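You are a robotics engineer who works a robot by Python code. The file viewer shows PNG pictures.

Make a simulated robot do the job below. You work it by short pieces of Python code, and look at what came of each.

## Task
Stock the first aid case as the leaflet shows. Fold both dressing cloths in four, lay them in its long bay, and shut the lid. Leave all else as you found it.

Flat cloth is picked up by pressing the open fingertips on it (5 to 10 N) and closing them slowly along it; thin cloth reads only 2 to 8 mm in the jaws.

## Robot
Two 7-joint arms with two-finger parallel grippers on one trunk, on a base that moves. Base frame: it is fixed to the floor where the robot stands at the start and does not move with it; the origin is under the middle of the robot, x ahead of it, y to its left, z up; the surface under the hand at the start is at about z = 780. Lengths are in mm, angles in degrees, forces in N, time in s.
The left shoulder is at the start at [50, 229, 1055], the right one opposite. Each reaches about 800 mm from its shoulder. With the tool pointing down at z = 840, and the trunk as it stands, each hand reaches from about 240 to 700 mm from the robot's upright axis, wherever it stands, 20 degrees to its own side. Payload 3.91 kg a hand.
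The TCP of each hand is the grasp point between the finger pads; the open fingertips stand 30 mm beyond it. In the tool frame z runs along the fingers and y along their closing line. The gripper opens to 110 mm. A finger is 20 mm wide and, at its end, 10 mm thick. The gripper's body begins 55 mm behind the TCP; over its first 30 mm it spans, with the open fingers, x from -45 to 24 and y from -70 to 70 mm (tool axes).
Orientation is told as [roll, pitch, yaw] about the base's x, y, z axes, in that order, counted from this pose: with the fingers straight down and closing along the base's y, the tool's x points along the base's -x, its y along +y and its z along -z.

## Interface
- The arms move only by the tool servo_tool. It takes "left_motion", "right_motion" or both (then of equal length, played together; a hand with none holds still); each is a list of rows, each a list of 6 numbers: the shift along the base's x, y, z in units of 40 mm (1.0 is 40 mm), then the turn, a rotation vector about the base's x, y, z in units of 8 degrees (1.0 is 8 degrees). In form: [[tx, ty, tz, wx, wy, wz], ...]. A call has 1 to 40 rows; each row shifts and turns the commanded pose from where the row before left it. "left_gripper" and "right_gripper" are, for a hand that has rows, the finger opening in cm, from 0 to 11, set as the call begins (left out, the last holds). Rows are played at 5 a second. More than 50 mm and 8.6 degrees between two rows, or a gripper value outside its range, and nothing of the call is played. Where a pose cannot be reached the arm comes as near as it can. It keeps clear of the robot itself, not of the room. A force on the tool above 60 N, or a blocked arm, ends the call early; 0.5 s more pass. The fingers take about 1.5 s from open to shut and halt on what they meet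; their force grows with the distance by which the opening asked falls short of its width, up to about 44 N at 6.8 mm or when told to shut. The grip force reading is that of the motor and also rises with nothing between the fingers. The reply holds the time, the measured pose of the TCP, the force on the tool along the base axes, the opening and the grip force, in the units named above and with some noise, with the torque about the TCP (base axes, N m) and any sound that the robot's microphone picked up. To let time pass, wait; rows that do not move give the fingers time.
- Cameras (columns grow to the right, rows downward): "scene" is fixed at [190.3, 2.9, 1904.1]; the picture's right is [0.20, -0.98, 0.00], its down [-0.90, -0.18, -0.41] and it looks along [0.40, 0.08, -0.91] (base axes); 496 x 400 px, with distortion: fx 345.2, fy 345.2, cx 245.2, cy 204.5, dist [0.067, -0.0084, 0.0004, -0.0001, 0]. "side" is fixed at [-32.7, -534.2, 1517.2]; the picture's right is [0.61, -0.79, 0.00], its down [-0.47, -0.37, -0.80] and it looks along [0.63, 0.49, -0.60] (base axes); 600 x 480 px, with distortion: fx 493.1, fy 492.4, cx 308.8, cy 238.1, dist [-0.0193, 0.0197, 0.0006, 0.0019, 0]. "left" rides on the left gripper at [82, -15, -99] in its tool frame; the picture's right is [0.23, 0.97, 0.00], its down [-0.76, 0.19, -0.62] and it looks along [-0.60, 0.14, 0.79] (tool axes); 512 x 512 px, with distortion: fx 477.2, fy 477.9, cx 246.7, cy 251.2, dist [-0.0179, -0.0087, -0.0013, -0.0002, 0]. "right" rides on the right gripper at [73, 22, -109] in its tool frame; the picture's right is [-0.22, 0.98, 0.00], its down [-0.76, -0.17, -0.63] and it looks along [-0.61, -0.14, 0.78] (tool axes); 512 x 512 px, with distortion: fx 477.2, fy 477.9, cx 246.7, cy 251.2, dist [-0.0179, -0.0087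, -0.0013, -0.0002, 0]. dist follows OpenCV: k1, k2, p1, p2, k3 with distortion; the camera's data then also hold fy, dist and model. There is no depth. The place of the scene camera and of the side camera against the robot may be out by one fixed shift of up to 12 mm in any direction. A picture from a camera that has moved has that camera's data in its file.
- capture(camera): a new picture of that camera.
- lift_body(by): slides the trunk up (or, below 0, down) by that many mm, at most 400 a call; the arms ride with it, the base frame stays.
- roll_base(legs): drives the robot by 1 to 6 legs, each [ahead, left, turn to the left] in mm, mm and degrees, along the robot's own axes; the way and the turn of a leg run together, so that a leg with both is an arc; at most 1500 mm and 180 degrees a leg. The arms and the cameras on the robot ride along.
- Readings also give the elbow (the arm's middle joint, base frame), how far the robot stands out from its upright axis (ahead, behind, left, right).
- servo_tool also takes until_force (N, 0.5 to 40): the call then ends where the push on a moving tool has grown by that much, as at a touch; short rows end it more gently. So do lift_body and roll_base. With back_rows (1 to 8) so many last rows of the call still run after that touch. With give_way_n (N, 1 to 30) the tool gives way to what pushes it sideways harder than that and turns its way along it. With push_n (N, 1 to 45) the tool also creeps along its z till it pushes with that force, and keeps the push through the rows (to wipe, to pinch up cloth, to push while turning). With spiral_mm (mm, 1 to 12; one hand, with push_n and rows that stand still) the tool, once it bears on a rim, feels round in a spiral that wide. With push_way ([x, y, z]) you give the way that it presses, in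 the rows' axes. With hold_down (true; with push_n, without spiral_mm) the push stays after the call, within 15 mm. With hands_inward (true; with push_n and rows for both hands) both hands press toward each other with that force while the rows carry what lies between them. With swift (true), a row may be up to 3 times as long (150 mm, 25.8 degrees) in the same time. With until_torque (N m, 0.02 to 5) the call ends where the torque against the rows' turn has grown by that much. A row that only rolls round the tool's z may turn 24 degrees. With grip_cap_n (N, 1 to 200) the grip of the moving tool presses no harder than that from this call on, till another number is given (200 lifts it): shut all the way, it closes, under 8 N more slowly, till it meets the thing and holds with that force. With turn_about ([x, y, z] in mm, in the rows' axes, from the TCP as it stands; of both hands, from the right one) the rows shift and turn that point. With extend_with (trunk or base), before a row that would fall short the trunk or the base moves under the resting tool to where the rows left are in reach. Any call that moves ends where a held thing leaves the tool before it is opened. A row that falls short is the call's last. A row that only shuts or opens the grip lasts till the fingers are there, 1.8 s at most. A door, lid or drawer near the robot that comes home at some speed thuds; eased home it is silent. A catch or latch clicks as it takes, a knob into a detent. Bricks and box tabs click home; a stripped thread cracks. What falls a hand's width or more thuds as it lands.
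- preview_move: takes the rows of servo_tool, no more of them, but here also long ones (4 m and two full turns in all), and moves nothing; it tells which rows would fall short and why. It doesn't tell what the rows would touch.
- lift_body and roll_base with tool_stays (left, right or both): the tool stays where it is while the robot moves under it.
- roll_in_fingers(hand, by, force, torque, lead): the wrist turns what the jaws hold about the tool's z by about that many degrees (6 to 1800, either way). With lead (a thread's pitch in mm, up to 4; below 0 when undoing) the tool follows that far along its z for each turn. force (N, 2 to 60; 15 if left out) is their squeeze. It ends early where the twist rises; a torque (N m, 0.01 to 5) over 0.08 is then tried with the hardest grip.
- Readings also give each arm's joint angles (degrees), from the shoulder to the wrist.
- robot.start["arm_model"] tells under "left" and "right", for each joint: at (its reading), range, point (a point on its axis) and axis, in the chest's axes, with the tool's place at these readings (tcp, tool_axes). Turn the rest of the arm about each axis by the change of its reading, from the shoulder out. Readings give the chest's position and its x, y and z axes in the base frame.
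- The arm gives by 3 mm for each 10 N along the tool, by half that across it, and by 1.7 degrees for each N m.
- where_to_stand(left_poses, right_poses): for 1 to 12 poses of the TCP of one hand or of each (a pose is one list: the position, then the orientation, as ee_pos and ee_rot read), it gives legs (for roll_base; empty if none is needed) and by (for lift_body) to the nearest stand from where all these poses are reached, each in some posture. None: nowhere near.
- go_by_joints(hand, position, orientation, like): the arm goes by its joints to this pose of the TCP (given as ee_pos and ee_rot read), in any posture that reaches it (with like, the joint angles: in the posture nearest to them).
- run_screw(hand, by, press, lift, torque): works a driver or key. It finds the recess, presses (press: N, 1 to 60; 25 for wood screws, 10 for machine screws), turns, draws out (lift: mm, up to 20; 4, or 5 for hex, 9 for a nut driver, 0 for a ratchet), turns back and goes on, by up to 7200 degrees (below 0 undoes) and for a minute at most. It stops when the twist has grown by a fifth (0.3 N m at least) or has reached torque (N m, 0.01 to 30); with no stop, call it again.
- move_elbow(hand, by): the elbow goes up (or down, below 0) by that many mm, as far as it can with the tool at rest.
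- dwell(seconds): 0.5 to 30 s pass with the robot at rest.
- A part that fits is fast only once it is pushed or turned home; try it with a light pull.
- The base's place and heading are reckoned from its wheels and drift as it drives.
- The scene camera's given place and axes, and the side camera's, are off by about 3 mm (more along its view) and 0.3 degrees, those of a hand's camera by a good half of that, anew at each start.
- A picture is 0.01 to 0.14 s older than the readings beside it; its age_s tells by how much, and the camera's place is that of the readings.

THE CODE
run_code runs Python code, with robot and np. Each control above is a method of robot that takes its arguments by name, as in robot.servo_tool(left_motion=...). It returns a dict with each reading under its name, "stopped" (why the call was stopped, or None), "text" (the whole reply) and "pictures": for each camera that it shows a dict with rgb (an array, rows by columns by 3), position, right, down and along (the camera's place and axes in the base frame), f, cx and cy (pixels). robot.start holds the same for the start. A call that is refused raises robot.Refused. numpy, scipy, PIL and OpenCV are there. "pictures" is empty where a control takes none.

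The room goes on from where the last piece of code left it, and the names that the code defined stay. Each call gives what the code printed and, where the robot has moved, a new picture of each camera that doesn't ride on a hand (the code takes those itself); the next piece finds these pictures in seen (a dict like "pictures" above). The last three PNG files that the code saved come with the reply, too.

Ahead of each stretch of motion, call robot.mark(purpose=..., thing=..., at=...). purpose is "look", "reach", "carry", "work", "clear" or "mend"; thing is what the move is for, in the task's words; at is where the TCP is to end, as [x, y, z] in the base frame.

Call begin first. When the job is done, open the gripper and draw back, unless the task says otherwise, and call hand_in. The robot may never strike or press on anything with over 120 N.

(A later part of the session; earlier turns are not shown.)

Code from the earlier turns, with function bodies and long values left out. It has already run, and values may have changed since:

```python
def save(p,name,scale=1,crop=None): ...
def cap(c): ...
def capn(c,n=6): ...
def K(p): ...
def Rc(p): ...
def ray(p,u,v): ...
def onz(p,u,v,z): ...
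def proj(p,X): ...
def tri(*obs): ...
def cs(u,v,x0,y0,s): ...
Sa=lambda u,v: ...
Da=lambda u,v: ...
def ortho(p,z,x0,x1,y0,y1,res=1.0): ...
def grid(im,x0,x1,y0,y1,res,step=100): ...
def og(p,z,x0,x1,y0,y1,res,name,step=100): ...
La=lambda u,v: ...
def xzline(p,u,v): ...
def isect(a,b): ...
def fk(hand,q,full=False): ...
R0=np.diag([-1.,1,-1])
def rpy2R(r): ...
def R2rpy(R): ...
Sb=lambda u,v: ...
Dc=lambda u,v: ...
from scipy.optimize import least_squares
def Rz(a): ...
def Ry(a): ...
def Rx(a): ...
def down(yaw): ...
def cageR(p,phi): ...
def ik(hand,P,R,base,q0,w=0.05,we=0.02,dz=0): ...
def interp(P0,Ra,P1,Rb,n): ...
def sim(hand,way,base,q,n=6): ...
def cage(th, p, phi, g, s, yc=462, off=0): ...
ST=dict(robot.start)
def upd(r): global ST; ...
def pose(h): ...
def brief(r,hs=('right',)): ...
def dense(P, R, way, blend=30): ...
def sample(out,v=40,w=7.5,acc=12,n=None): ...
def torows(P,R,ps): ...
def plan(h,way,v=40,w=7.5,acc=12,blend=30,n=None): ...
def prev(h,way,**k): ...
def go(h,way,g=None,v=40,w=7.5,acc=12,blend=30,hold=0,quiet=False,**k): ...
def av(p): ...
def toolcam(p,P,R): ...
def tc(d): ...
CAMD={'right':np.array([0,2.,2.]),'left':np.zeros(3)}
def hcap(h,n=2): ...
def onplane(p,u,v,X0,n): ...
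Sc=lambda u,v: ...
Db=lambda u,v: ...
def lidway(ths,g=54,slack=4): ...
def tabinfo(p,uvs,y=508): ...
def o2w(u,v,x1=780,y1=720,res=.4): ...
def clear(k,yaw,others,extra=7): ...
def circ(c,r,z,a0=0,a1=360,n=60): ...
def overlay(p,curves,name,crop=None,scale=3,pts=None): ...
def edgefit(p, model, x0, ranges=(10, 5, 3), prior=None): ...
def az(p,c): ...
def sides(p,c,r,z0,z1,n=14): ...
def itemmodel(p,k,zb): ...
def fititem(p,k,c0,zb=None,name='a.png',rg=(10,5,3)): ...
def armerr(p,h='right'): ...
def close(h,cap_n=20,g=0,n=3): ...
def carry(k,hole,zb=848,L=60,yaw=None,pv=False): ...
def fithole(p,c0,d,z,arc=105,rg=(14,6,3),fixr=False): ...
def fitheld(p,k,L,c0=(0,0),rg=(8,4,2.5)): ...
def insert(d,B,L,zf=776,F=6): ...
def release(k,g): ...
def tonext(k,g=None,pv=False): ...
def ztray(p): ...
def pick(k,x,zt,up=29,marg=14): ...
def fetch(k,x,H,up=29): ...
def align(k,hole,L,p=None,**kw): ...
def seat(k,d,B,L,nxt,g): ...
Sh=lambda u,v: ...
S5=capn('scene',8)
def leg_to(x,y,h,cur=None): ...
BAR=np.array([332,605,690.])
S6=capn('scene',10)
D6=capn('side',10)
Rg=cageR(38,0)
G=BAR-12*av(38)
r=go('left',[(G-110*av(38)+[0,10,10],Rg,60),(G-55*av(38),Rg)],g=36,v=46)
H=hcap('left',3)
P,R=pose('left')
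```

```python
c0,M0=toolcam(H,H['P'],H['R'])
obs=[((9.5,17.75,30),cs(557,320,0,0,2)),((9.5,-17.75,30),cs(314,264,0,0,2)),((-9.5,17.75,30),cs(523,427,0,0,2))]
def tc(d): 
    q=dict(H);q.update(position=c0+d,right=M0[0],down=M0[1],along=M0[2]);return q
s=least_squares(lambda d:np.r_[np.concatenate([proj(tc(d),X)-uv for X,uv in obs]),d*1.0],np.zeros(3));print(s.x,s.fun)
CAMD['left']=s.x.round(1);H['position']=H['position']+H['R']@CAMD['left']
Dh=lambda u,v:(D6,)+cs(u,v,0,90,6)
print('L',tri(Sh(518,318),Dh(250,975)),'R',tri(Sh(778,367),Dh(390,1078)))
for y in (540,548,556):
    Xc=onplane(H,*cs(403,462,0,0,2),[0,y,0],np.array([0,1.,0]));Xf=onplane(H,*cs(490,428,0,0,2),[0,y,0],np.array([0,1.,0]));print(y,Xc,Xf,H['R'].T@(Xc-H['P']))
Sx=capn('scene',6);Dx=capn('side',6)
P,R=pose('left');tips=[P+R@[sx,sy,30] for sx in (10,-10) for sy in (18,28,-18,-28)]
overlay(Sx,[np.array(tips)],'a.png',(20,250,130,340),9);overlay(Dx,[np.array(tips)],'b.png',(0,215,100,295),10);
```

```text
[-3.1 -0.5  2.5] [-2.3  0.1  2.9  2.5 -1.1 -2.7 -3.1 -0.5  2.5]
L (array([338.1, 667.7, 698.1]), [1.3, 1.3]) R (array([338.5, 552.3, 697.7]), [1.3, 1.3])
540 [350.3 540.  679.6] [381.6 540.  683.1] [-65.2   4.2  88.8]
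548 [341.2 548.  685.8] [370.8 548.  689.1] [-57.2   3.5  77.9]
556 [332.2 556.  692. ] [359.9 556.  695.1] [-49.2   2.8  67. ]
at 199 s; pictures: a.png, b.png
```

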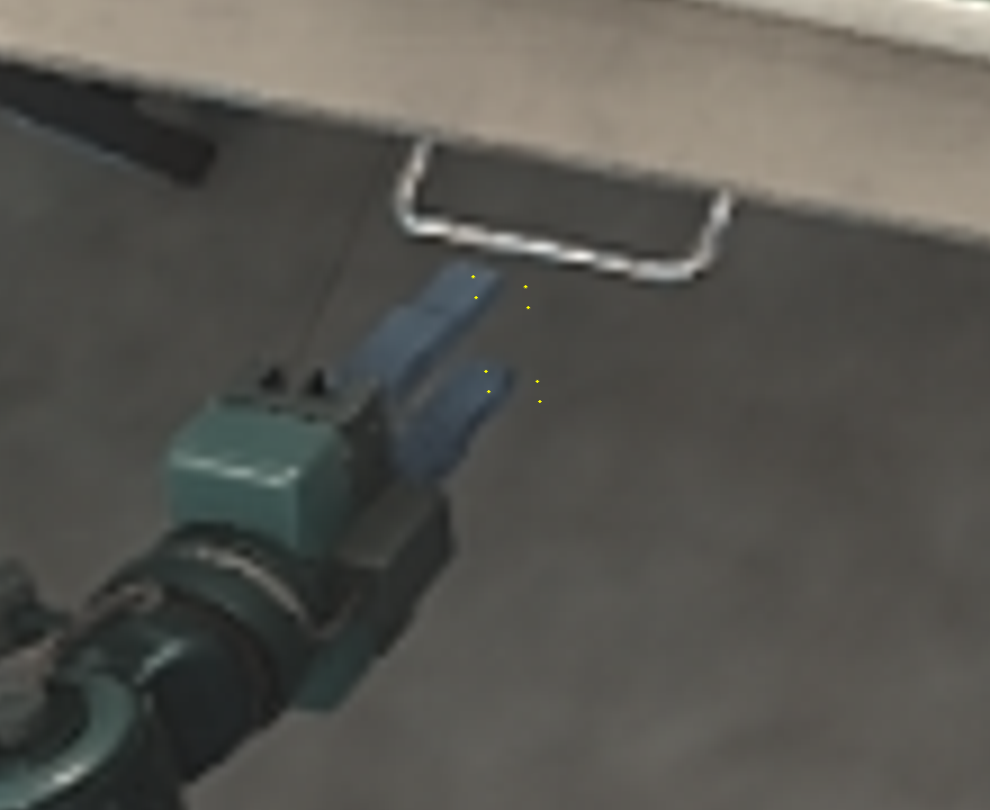

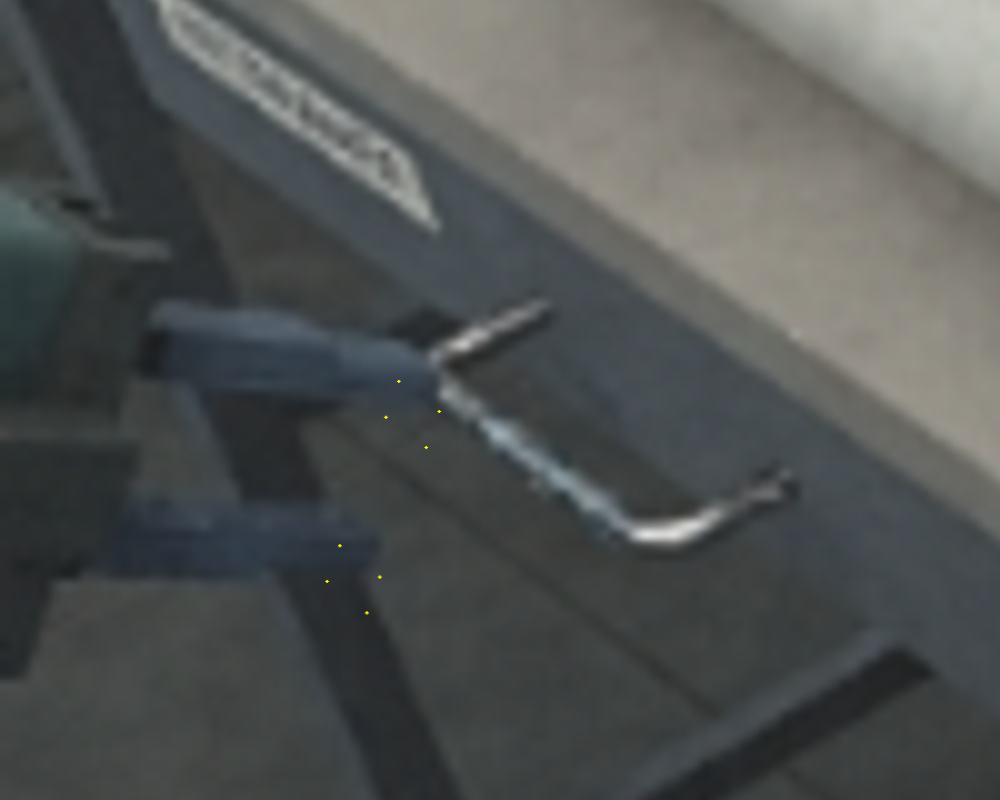

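```python
P,R=pose('left');G=P+R@[0,3,57]
go('left',[(G,Rg)],g=28,v=20,acc=8)
close('left',200,n=1)
P,R=pose('left')
robot.mark(purpose='work',thing='kit drawer',at=(P+[-300,0,0]).tolist())
r=upd(robot.servo_tool(left_motion=[[-.12,0,0,0,0,0]]*6,until_force=25));brief(r,('left',))
H=hcap('left',2);save(H,'a.png',1.5)
```

```text
t=200.4 stop=None | left [324.6 605.  698.9] [ 51.9  -0.1 -90. ] F[ 0.6 -1.2  1.3] gap 27.6 grip 0.0 q[ 61  34 -90  80  12 -47  -9]
   left joints allow a turn about the tool's z of: [210.0, -250.0]
t=201.2 stop=None | left [323.8 605.9 697.8] [ 51.8  -0.1 -90. ] F[-1.4 -1.4  1.6] gap 9.6 grip 44.1 q[ 61  34 -90  80  12 -47  -9]
   left joints allow a turn about the tool's z of: [210.0, -250.0]
t=202.9 stop=None | left [298. 606. 698.] [ 52.   0. -90.] F[4.  0.9 0.1] gap 9.6 grip 43.9 q[ 60  37 -91  88  10 -50  -6]
   left joints allow a turn about the tool's z of: [210.0, -240.0]
at 203 s; pictures: scene, side, a.png
```

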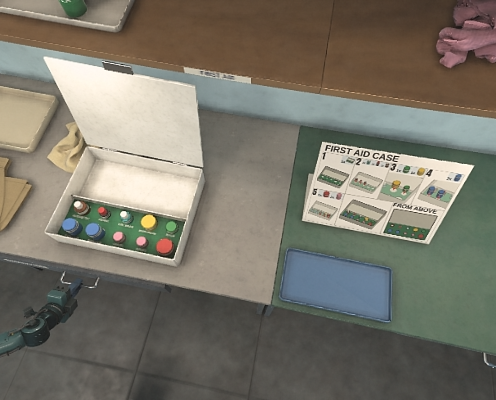

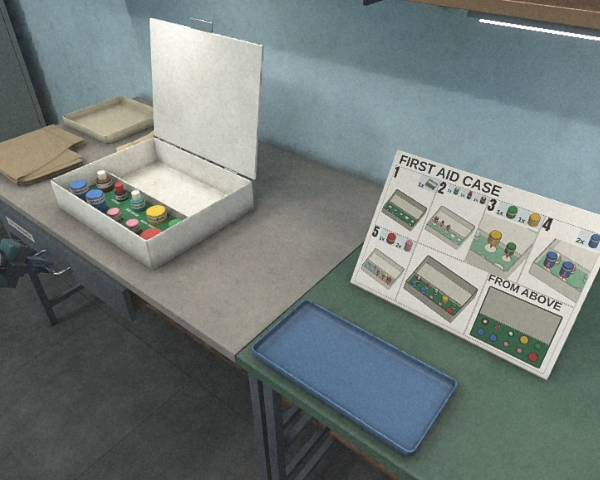

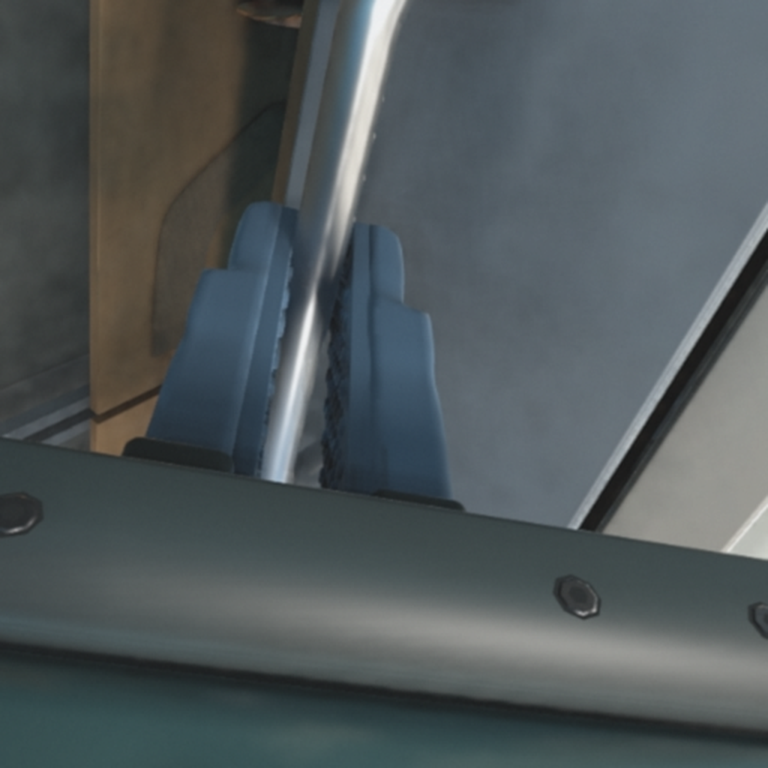

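```python
DR0=np.array([324.,606,698])
r=upd(robot.servo_tool(left_motion=[[-v/40,0,0,0,0,0] for v in (8,16,22,24,24,24,22,18,12,6)],give_way_n=8));brief(r,('left',))
Sx=capn('scene',6);Dx=capn('side',6);save(Sx,'a.png',5,(0,220,220,400));save(Dx,'b.png',5,(0,180,220,400))
```

```text
t=205.3 stop=None | left [120.8 606.8 698.5] [ 52.4   0.1 -89.8] F[ 3.7  3.9 -0.3] gap 9.6 grip 44.0 q[ 45  52 -93 122 -10 -71   4]
   left joints allow a turn about the tool's z of: [210.0, -250.0]
at 205 s; pictures: scene, side, a.png, b.png
```

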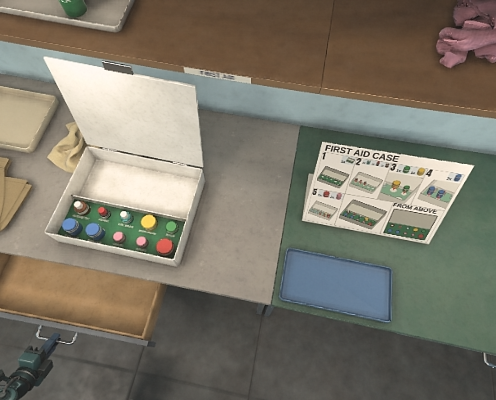

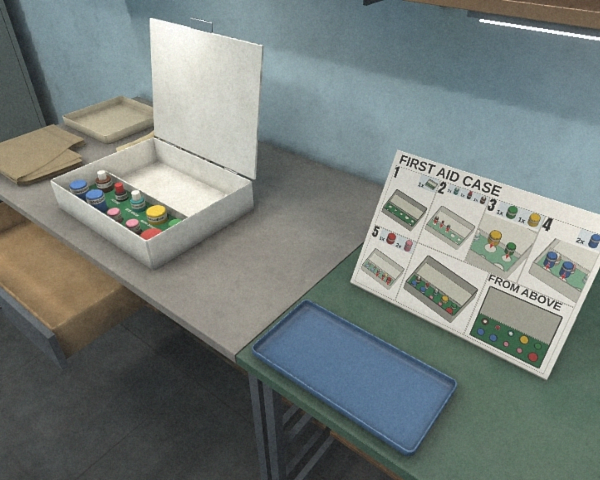

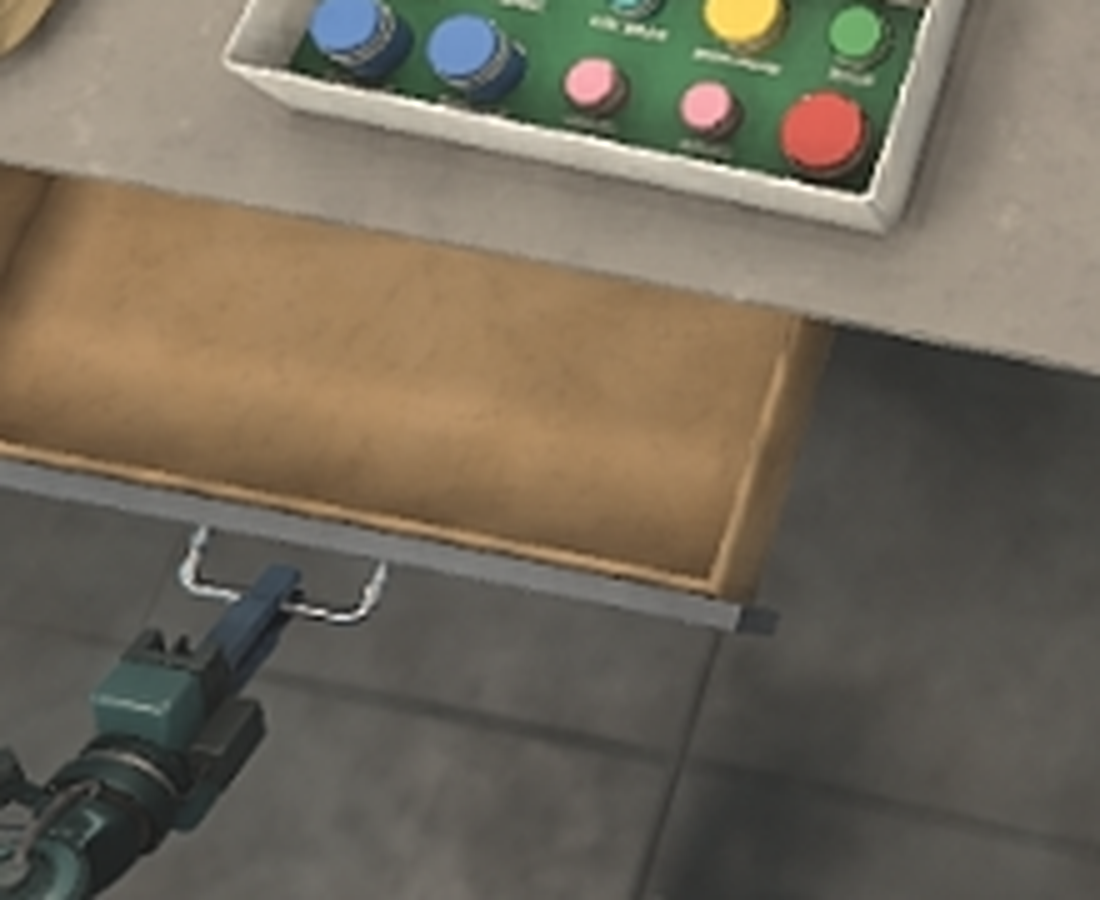

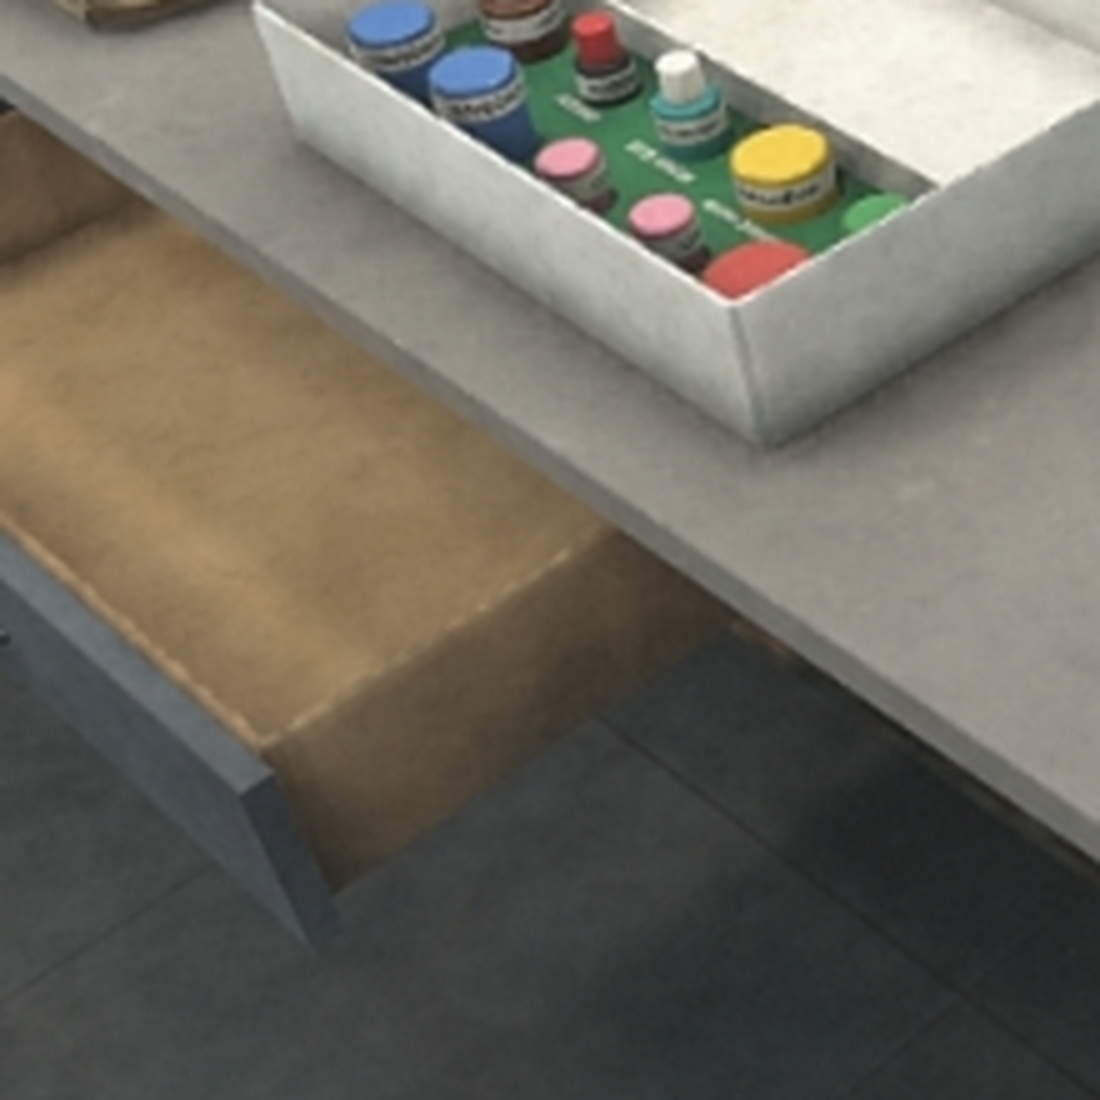

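```python
Hr=hcap('right',2);Hl=hcap('left',2)
r=upd(robot.servo_tool(left_motion=[[-5/40,0,0,0,0,0]]*27,until_force=14));brief(r,('left',))
Sx=capn('scene',6);Dx=capn('side',6);Hr2=hcap('right',2);Hl2=hcap('left',2);save(np.hstack([Hl2['rgb'],Hr2['rgb']]),'c.png',1.4)
og(Dx,650,0,700,200,1000,1,'a.png')
```

```text
t=211.1 stop=None | left [-13.1 607.1 698.2] [ 52.3   0.2 -89.7] F[3.8 4.  0.1] gap 9.6 grip 44.4 q[  31   56 -102  137  -31  -85   10]
   left joints allow a turn about the tool's z of: [210.0, -220.0]
at 211 s; pictures: scene, side, c.png, a.png
```

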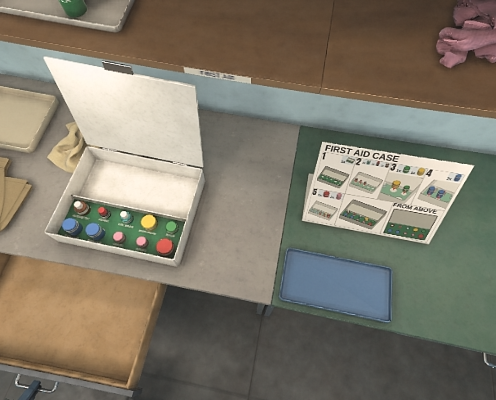

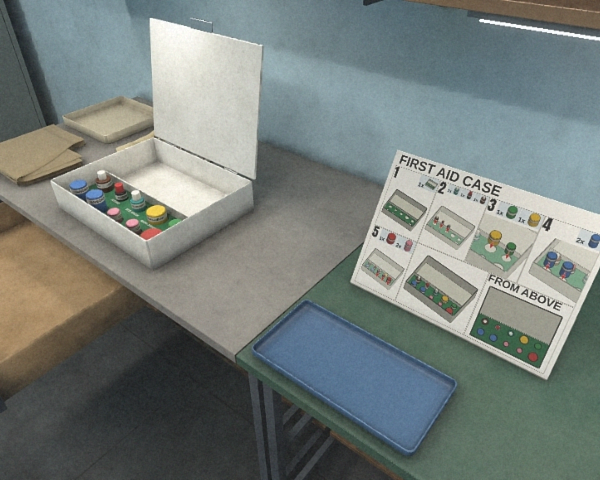

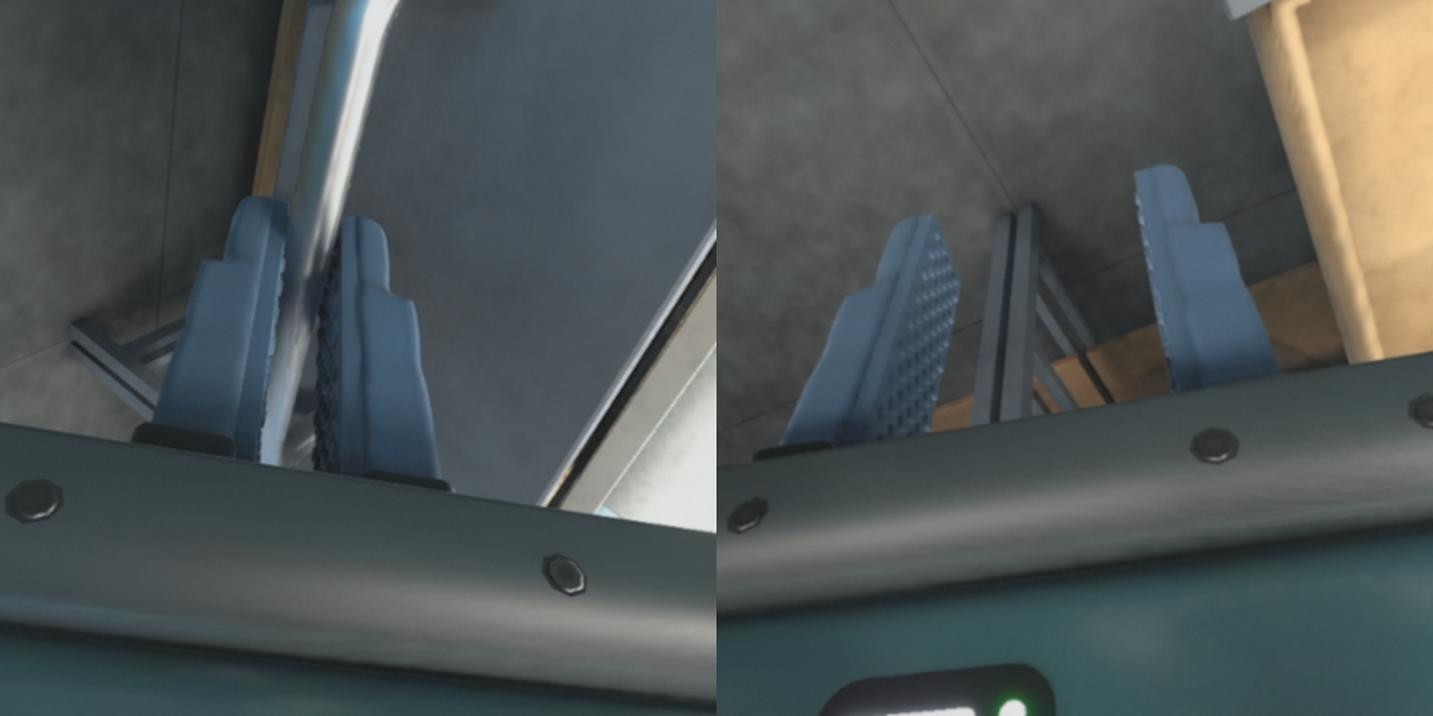

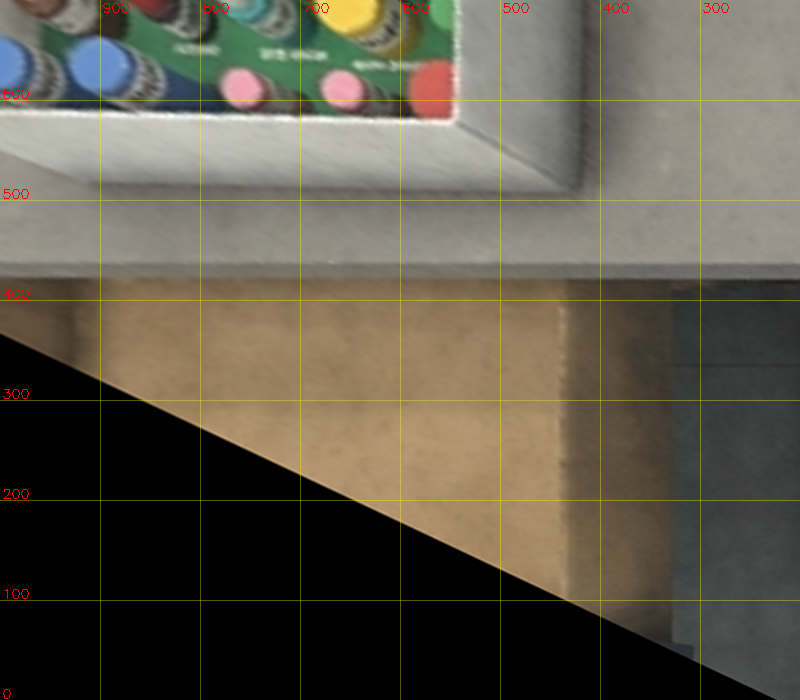

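```python
def go2(wl,wr,gl=None,gr=None,v=40,w=7.5,acc=12,blend=30,hold=0,pv=False,quiet=False,vl=None,vr=None,**k):
    rl=plan('left',wl,vl or v,w,acc,blend);rr=plan('right',wr,vr or v,w,acc,blend);n=max(len(rl),len(rr))
    rl=plan('left',wl,vl or v,w,acc,blend,n)+[[0]*6]*hold;rr=plan('right',wr,vr or v,w,acc,blend,n)+[[0]*6]*hold
    if pv:
        r=robot.preview_move(left_motion=rl[:40],right_motion=rr[:40]);print(len(rl),r['text']);return r
    if gl is not None: k['left_gripper']=gl/10
    if gr is not None: k['right_gripper']=gr/10
    for i in range(0,len(rl),40):
        r=upd(robot.servo_tool(left_motion=rl[i:i+40],right_motion=rr[i:i+40],**k))
        if r['stopped']: break
    if not quiet: brief(r,('left','right'))
    return r
P,R=pose('left')
wl=[([312,606,698],R)];wr=[([70,-50,1090],Rz(-60)@Ry(-52)@R0)]
if 'every row' in go2(wl,wr,v=30,acc=8,pv=True)['text']:
    robot.mark(purpose='work',thing='kit drawer',at=[324,606,698])
    go2(wl,wr,gr=110,v=30,acc=8)
    r=upd(robot.servo_tool(left_motion=[[3/40,0,0,0,0,0]]*7,until_force=10));brief(r,('left',))
    Hr=hcap('right',4);save(np.rot90(Hr['rgb'],2).copy(),'a.png',2)
```

```text
15 every row is in reach
t=215.2 stop=None | left [307.7 606.  698.2] [ 51.6   0.1 -89.9] F[-3.8  3.9  0.2] gap 9.6 grip 43.8 q[ 58  36 -88  85  11 -50 -10] | right [  69.9  -50.4 1088.9] [  0.4 -52.1 -60.2] F[-0.6  0.2  0.5] gap 109.6 grip 0.0 q[ 150   83 -119  127 -122  115  -96]
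   left joints allow a turn about the tool's z of: [210.0, -240.0]
   right joints allow a turn about the tool's z of: [260.0, -70.0]
t=217.3 stop=stopped in row 7 (left hand): the force on the tool changed by as much as was asked; the commanded pose now lies on the row's line, as far along as the tool got | left [323.6 605.8 697.9] [ 51.6   0.1 -89.9] F[ 0.   3.  -0.1] gap 9.6 grip 44.3 q[ 59  34 -87  80  12 -48 -11]
   left joints allow a turn about the tool's z of: [210.0, -240.0]
   heard: thud
   stopped in row 7 (left hand): the force on the tool changed by as much as was asked; the commanded pose now lies on the row's line, as far along as the tool got
at 217 s; pictures: scene, side, a.png
```

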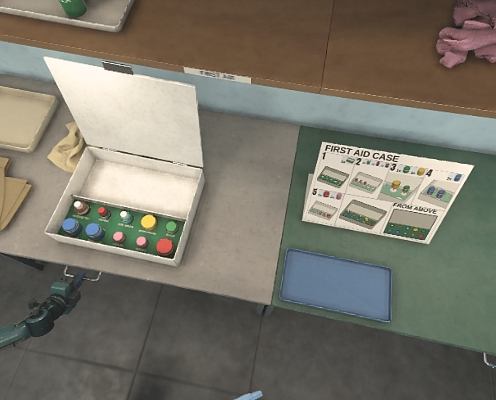

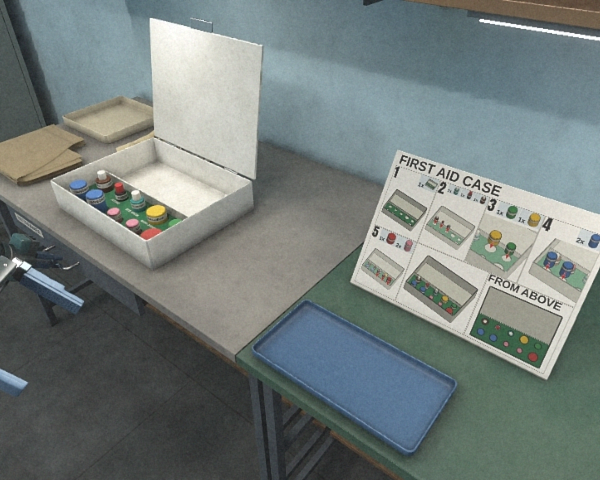

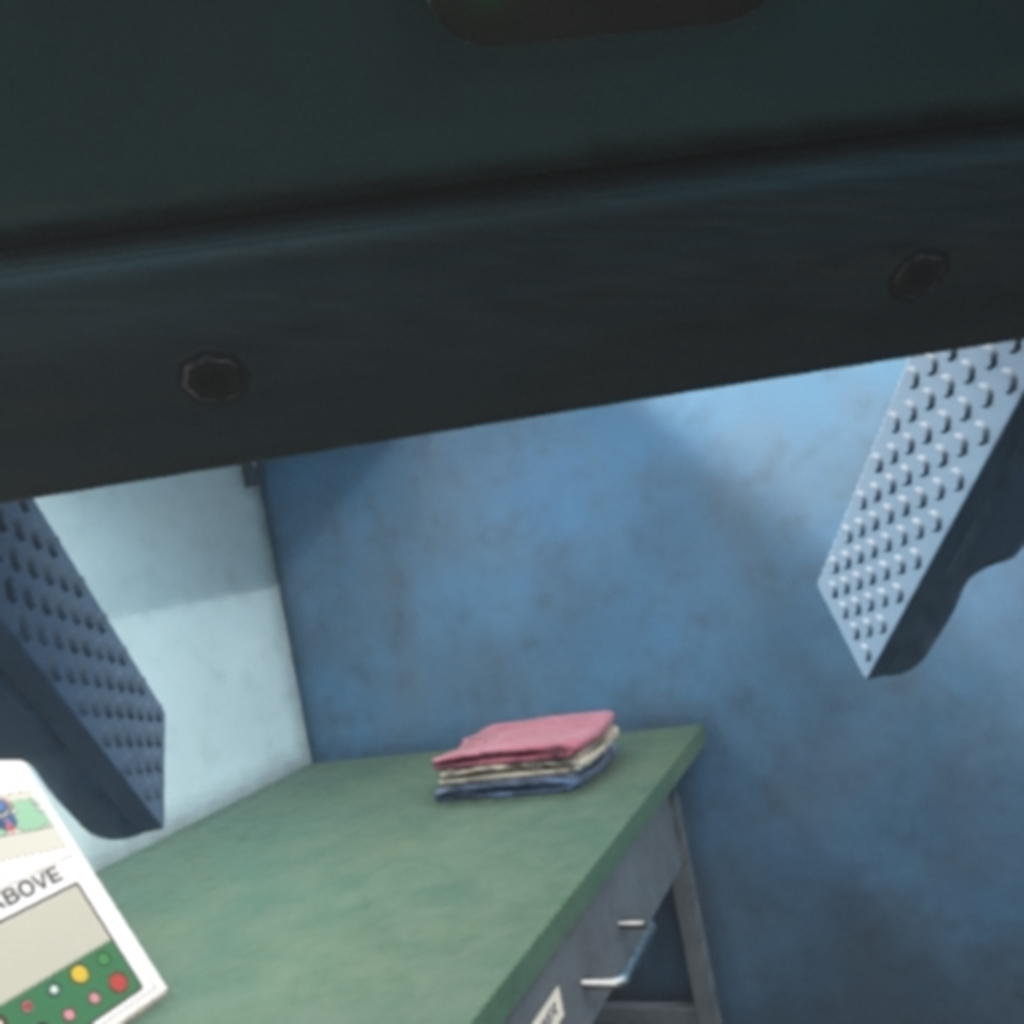

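```python
Hr=hcap('right',8);im=np.rot90(Hr['rgb'],2).copy();save(im,'a.png',7,(200,340,370,512))
save(S6,'b.png',14,(456,330,496,385))
Hh=lambda u,v:(Hr,511-cs(u,v,0,0,2)[0],511-cs(u,v,0,0,2)[1])
print('handle near',onz(*Hh(622,981),692),'far',onz(*Hh(651,925),692),'scene',onz(S6,486.5,362.5,698))
for uv in [(703,727),(313,764),(437,798),(570,792),(612,760),(490,1000)]: print(uv,onz(*Hh(*uv),778))
for uv in [(560,990),(563,1012),(682,865),(668,805)]: print(uv,onplane(*Hh(*uv),[372,0,0],np.array([1.,0,0])))
```

```text
handle near [ 322.3 -712.4  692. ] far [ 323.8 -820.9  692. ] scene [ 342.9 -723.5  698. ]
(703, 727) [  341.2 -1246.9   778. ]
(313, 764) [  994.8 -1238.1   778. ]
(437, 798) [  639.2 -1001.9   778. ]
(570, 792) [ 451.3 -988.2  778. ]
(612, 760) [  436.3 -1114.4   778. ]
(490, 1000) [ 346.9 -519.   778. ]
(560, 990) [ 372.  -689.4  695.4]
(563, 1012) [ 372.  -687.3  677. ]
(682, 865) [  372.  -1126.9   630.9]
(668, 805) [  372.  -1113.3   714.6]
at 217 s; pictures: a.png, b.png
```

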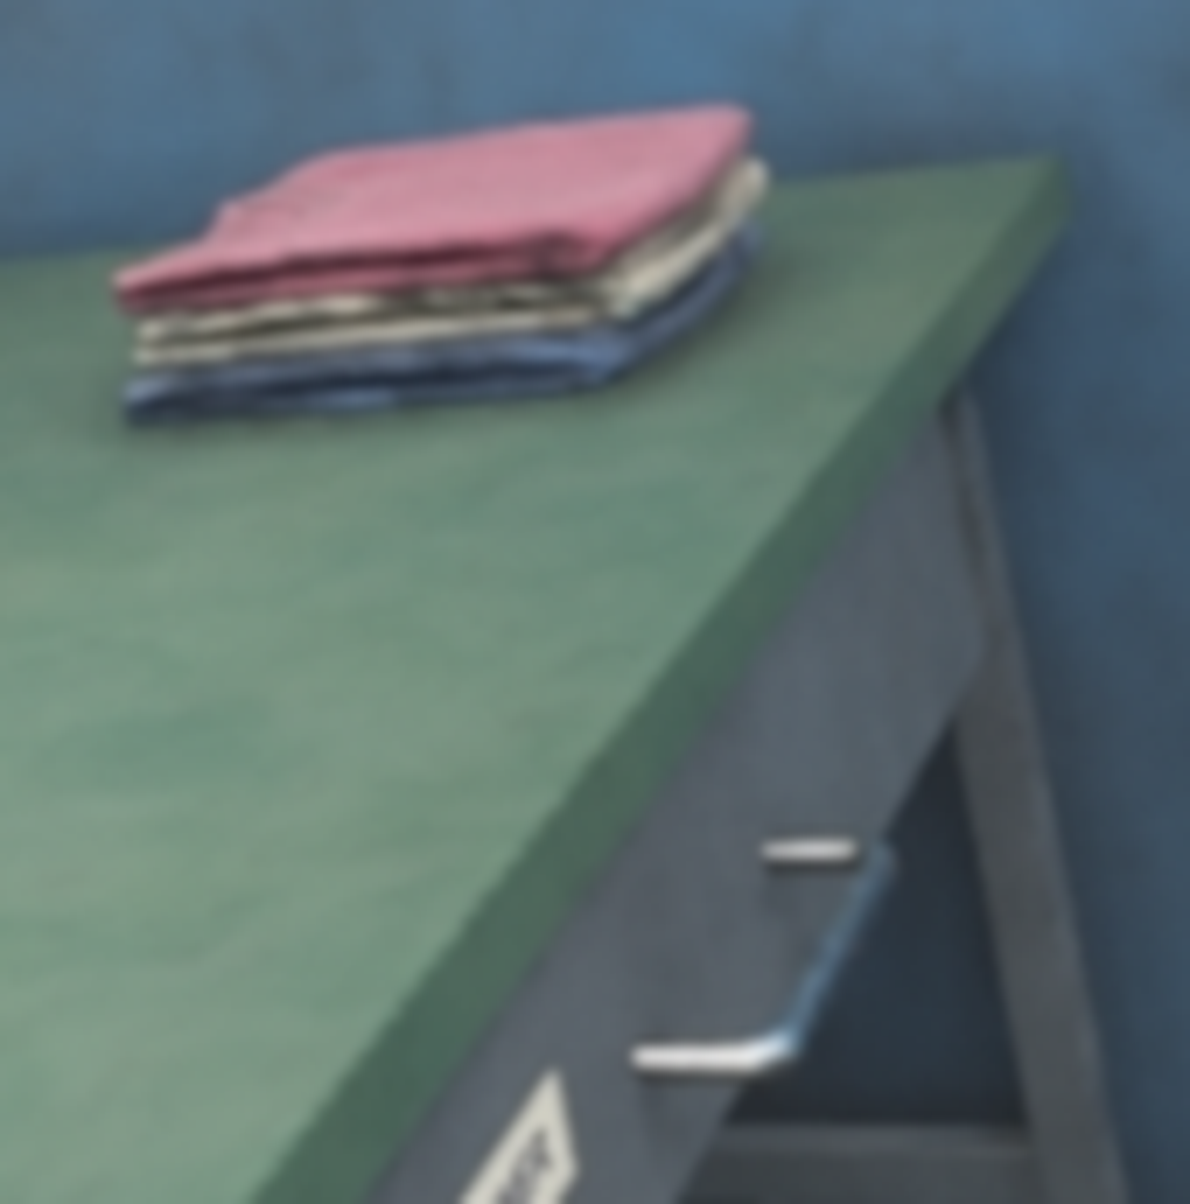

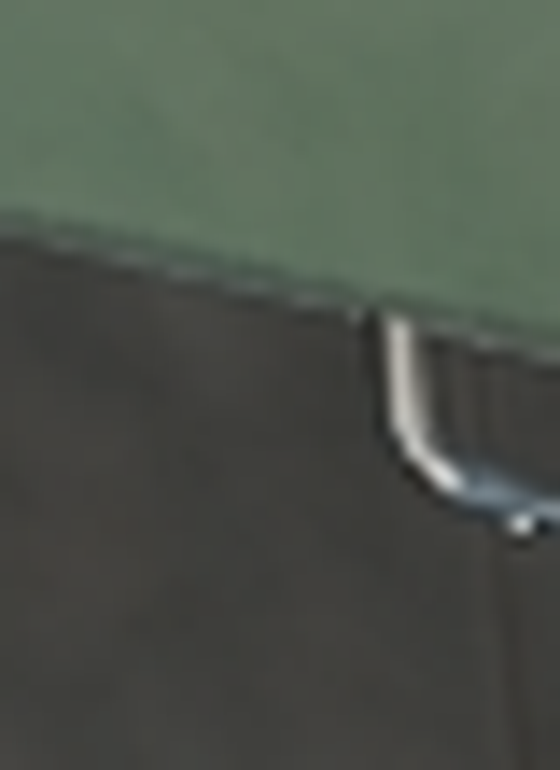

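```python
P,R=pose('left')
wl=[(P-60*av(38),R,30),([60,690,930],down(-10))]
for nm,Rr in [('camL',cageR(38,0)),('camR',cageR(38,0)@Rz(180))]:
    wr=[([170,235,800],Rr)];print(nm);go2(wl,wr,v=44,pv=True)
    G=np.array([324,235,698.]);prev('right',wr+[(G-60*av(38),Rr),(G,Rr,0),(G+[-340,0,0],Rr)],v=48)
```

```text
camL
17 every row is in reach
24 right hand would fall short: row 12, 15, 16, 17, 18, 19, 20, 21, 22, 24 (row 12: joint 5 at its end (1 is at the shoulder); short by 25.0 mm and 1.0 degrees; another posture of the arm reaches the last pose; with extend_with the robot looks for a place from which the rows are in reach)
camR
22 right hand would fall short: row 10 (row 10: joint 4 at its end (1 is at the shoulder); short by 22.0 mm and 7.0 degrees; another posture of the arm reaches the last pose; with extend_with the robot looks for a place from which the rows are in reach)
33 right hand would fall short: row 10, 24, 25, 26, 27, 28, 29, 30, 31, 33 (row 10: joint 4 at its end (1 is at the shoulder); short by 23.0 mm and 7.0 degrees; another posture of the arm reaches the last pose; with extend_with the robot looks for a place from which the rows are in reach)
at 217 s; pictures: scene, side
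```

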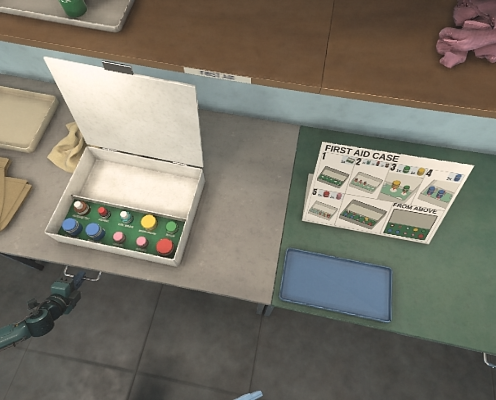

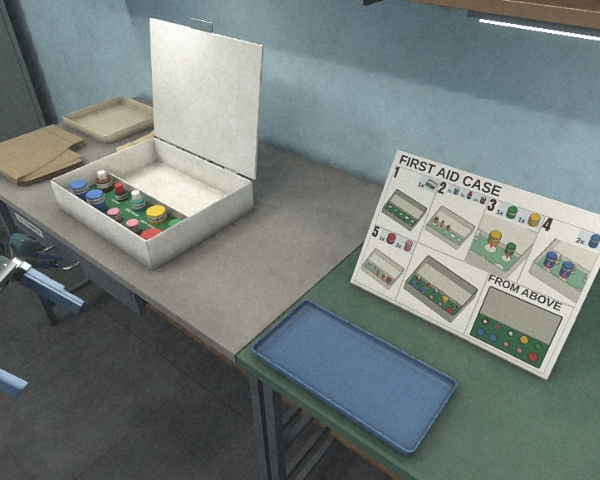

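```python
wr=[([110,170,950],down(0))]
go2(wl,wr,v=44,pv=True)
for nm,Rr in [('camL',cageR(38,0)),('camR',cageR(38,0)@Rz(180))]:
    print(nm)
    G=np.array([324,235,698.]);prev('right',wr+[(G-60*av(38),Rr),(G,Rr,0),(G+[-340,0,0],Rr)],v=49,w=8.3,acc=25)
```

```text
17 every row is in reach
camL
31 right hand would fall short: row 22, 24, 25, 26, 27, 28, 29, 30, 31 (row 22: joint 5 at its end (1 is at the shoulder); short by 6.0 mm and 2.0 degrees; another posture of the arm reaches the last pose; with extend_with the robot looks for a place from which the rows are in reach)
camR
32 right hand would fall short: row 25, 26, 27, 28, 29, 30, 31 (row 25: joint 3, 5 at its end (1 is at the shoulder); short by 35.0 mm and 1.0 degrees; another posture of the arm reaches the last pose; with extend_with the robot looks for a place from which the rows are in reach)
at 217 s; pictures: scene, side
```

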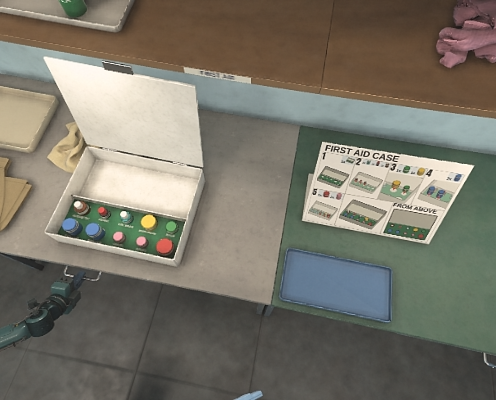

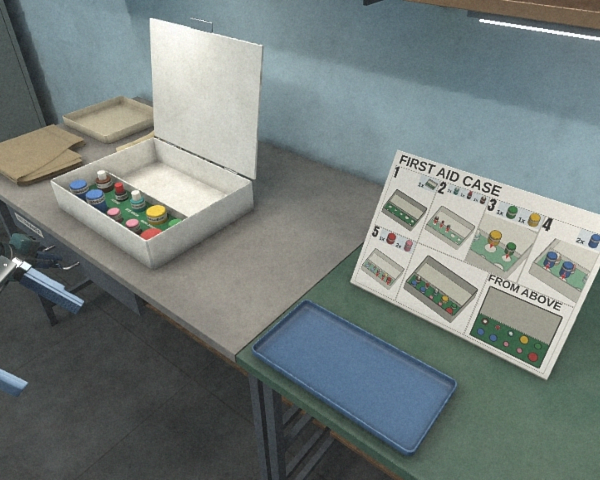

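```python
for p_,phi,yy in [(42,20,235),(42,30,235),(45,25,200),(45,30,170),(50,20,200),(42,35,200)]:
    Rr=cageR(p_,phi);print(p_,phi,yy,end=' ')
    G=np.array([324,yy,698.]);prev('right',wr+[(G-60*av(p_),Rr),(G,Rr,0),(G+[-370,0,0],Rr)],v=49,w=8.3,acc=25)
```

```text
42 20 235 31 every row is in reach
42 30 235 31 every row is in reach
45 25 200 31 every row is in reach
45 30 170 31 every row is in reach
50 20 200 31 every row is in reach
42 35 200 31 every row is in reach
at 217 s; pictures: scene, side
```

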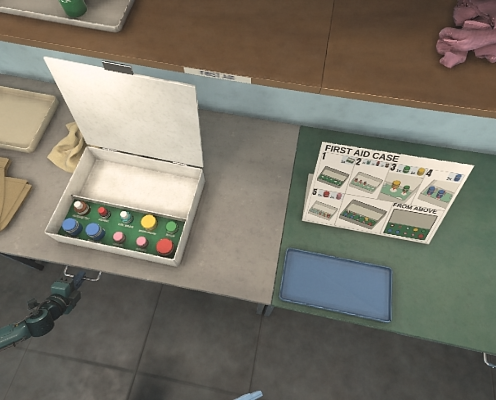

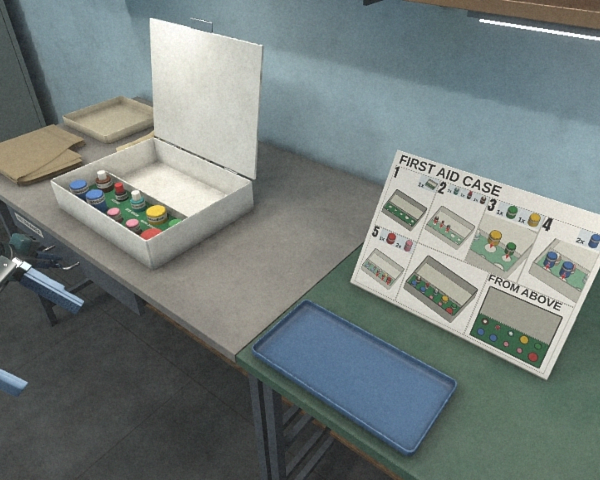

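```python
robot.mark(purpose='clear',thing='kit drawer',at=[60,690,930])
upd(robot.servo_tool(left_motion=[[0]*6],left_gripper=3.0))
P,R=pose('left');wl=[(P-60*av(38),R,30),([60,690,930],down(-10))]
go2(wl,wr,v=44)
robot.mark(purpose='reach',thing='drawer with the dressing cloths',at=[90,-860,950])
r=upd(robot.roll_base(legs=[leg_to(-320,-610,0)]));brief(r,('left','right'));print(r['robot x, y, heading'],r['chest position'],r['right_elbow'])
Hr=hcap('right',3);Hl=hcap('left',3);save(np.hstack([np.rot90(Hl['rgb'],2),np.rot90(Hr['rgb'],2)]),'a.png',1.5)
```

```text
t=222.2 stop=None | left [ 60.  689.9 931.1] [ 0.2 -0.1 -9.8] F[-0.3  1.3 -1. ] gap 29.5 grip 0.0 q[  79   64  -63  124   95 -107   48] | right [110.5 169.9 949.8] [-0.1 -0.3 -0.2] F[ 0.5  0.  -0.6] gap 109.6 grip 0.0 q[ 125   57 -116  113  -72   86 -128]
   left joints allow a turn about the tool's z of: [220.0, -120.0]
   right joints allow a turn about the tool's z of: [300.0, -40.0]
t=232.6 stop=stopped in leg 1: the robot was blocked (the scanner: something stands in the base's way); the commanded pose is now the measured one | left [ 54.2  29.5 931.1] [  0.2  -0.2 -10. ] F[-0.3  1.3 -1.3] gap 29.5 grip 0.0 q[  79   64  -63  124   95 -107   48] | right [ 103.3 -490.7  950.3] [-0.1 -0.3 -0.4] F[ 0.3 -0.2 -0.6] gap 109.6 grip 0.0 q[ 125   57 -116  113  -72   86 -127]
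   stops so far: 1
   stopped in leg 1: the robot was blocked (the scanner: something stands in the base's way); the commanded pose is now the measured one
[-312.7, -239.5, 0.3] [-307.7, -239.3, 1054.3] [-96.9, -716.1, 1152.9]
at 233 s; pictures: scene, side, a.png
```

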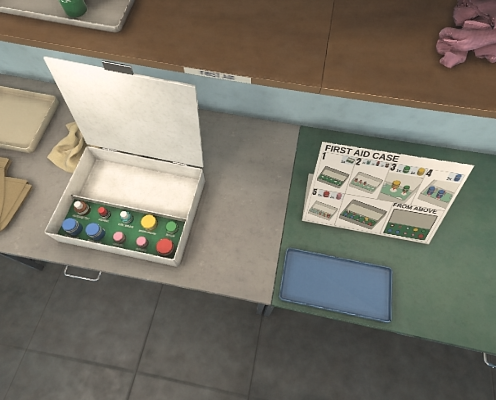

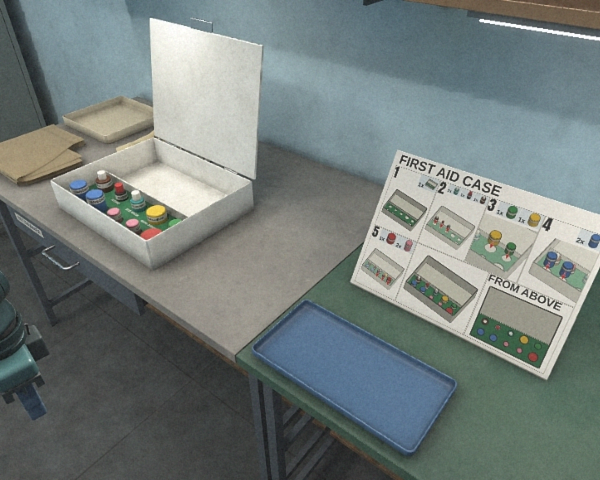

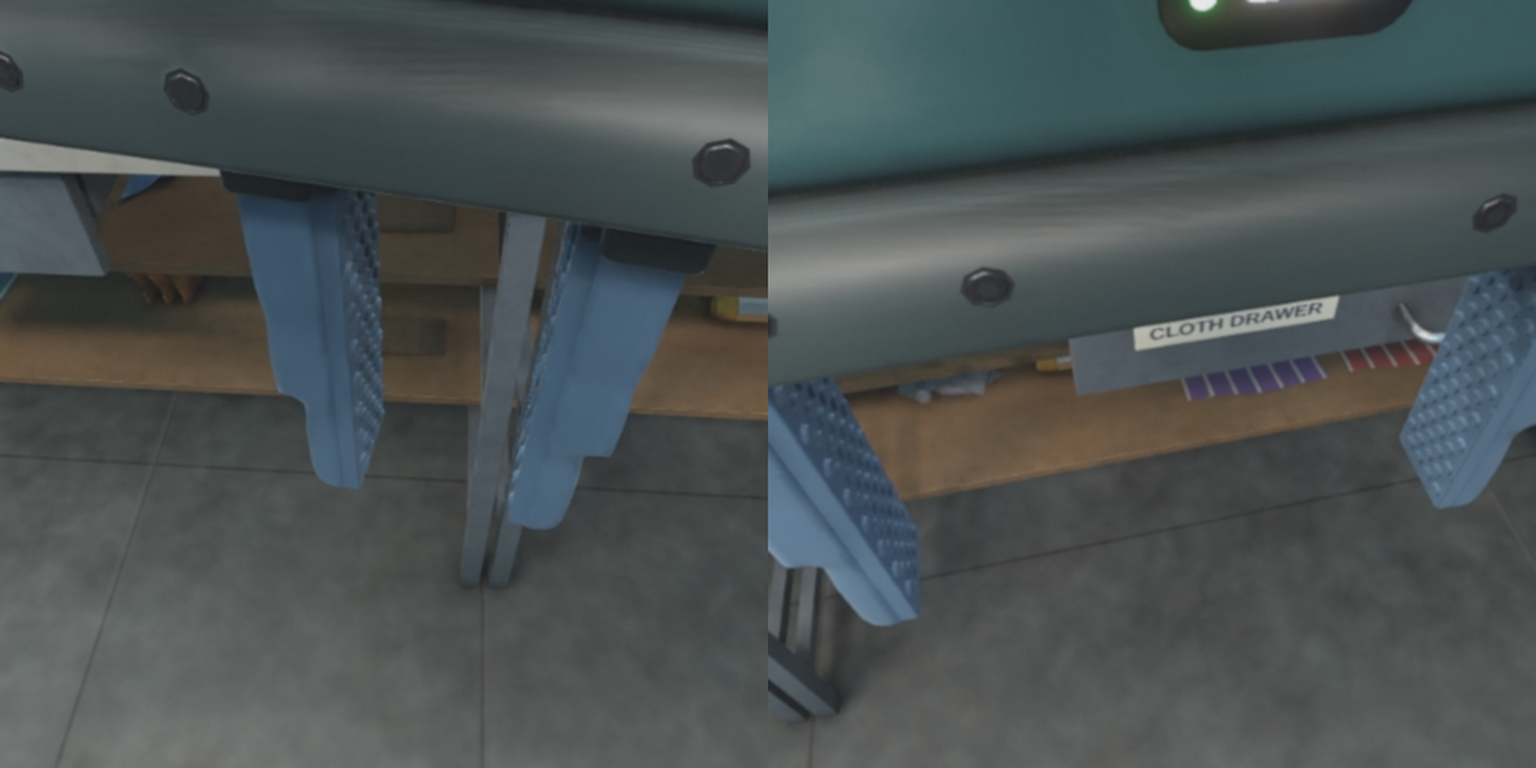

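```python
HD0=Hr
P,R=pose('right')
robot.mark(purpose='look',thing='what stands in the way on the floor',at=(P+[0,-40,30]).tolist())
way=[(P+[0,-20,15],down(-80)),(P+[0,-40,30],down(-160))]
if 'every row' in prev('right',way,w=8.3)['text']:
    go('right',way,w=8.3)
    Hr=hcap('right',4);save(np.rot90(Hr['rgb'],2).copy(),'a.png',2)
    og(Hr,0,-1100,400,-1400,0,1.6,'b.png')
```

```text
23 every row is in reach
t=238.1 stop=None | right [ 102.  -530.5  980. ] [   0.1   -0.1 -159.8] F[-2.1  0.2  2. ] gap 109.6 grip 0.1 q[ 136   60 -124  110  -68   89   24]
   right joints allow a turn about the tool's z of: [150.0, -200.0]
   stops so far: 1
at 238 s; pictures: scene, side, a.png, b.png
```

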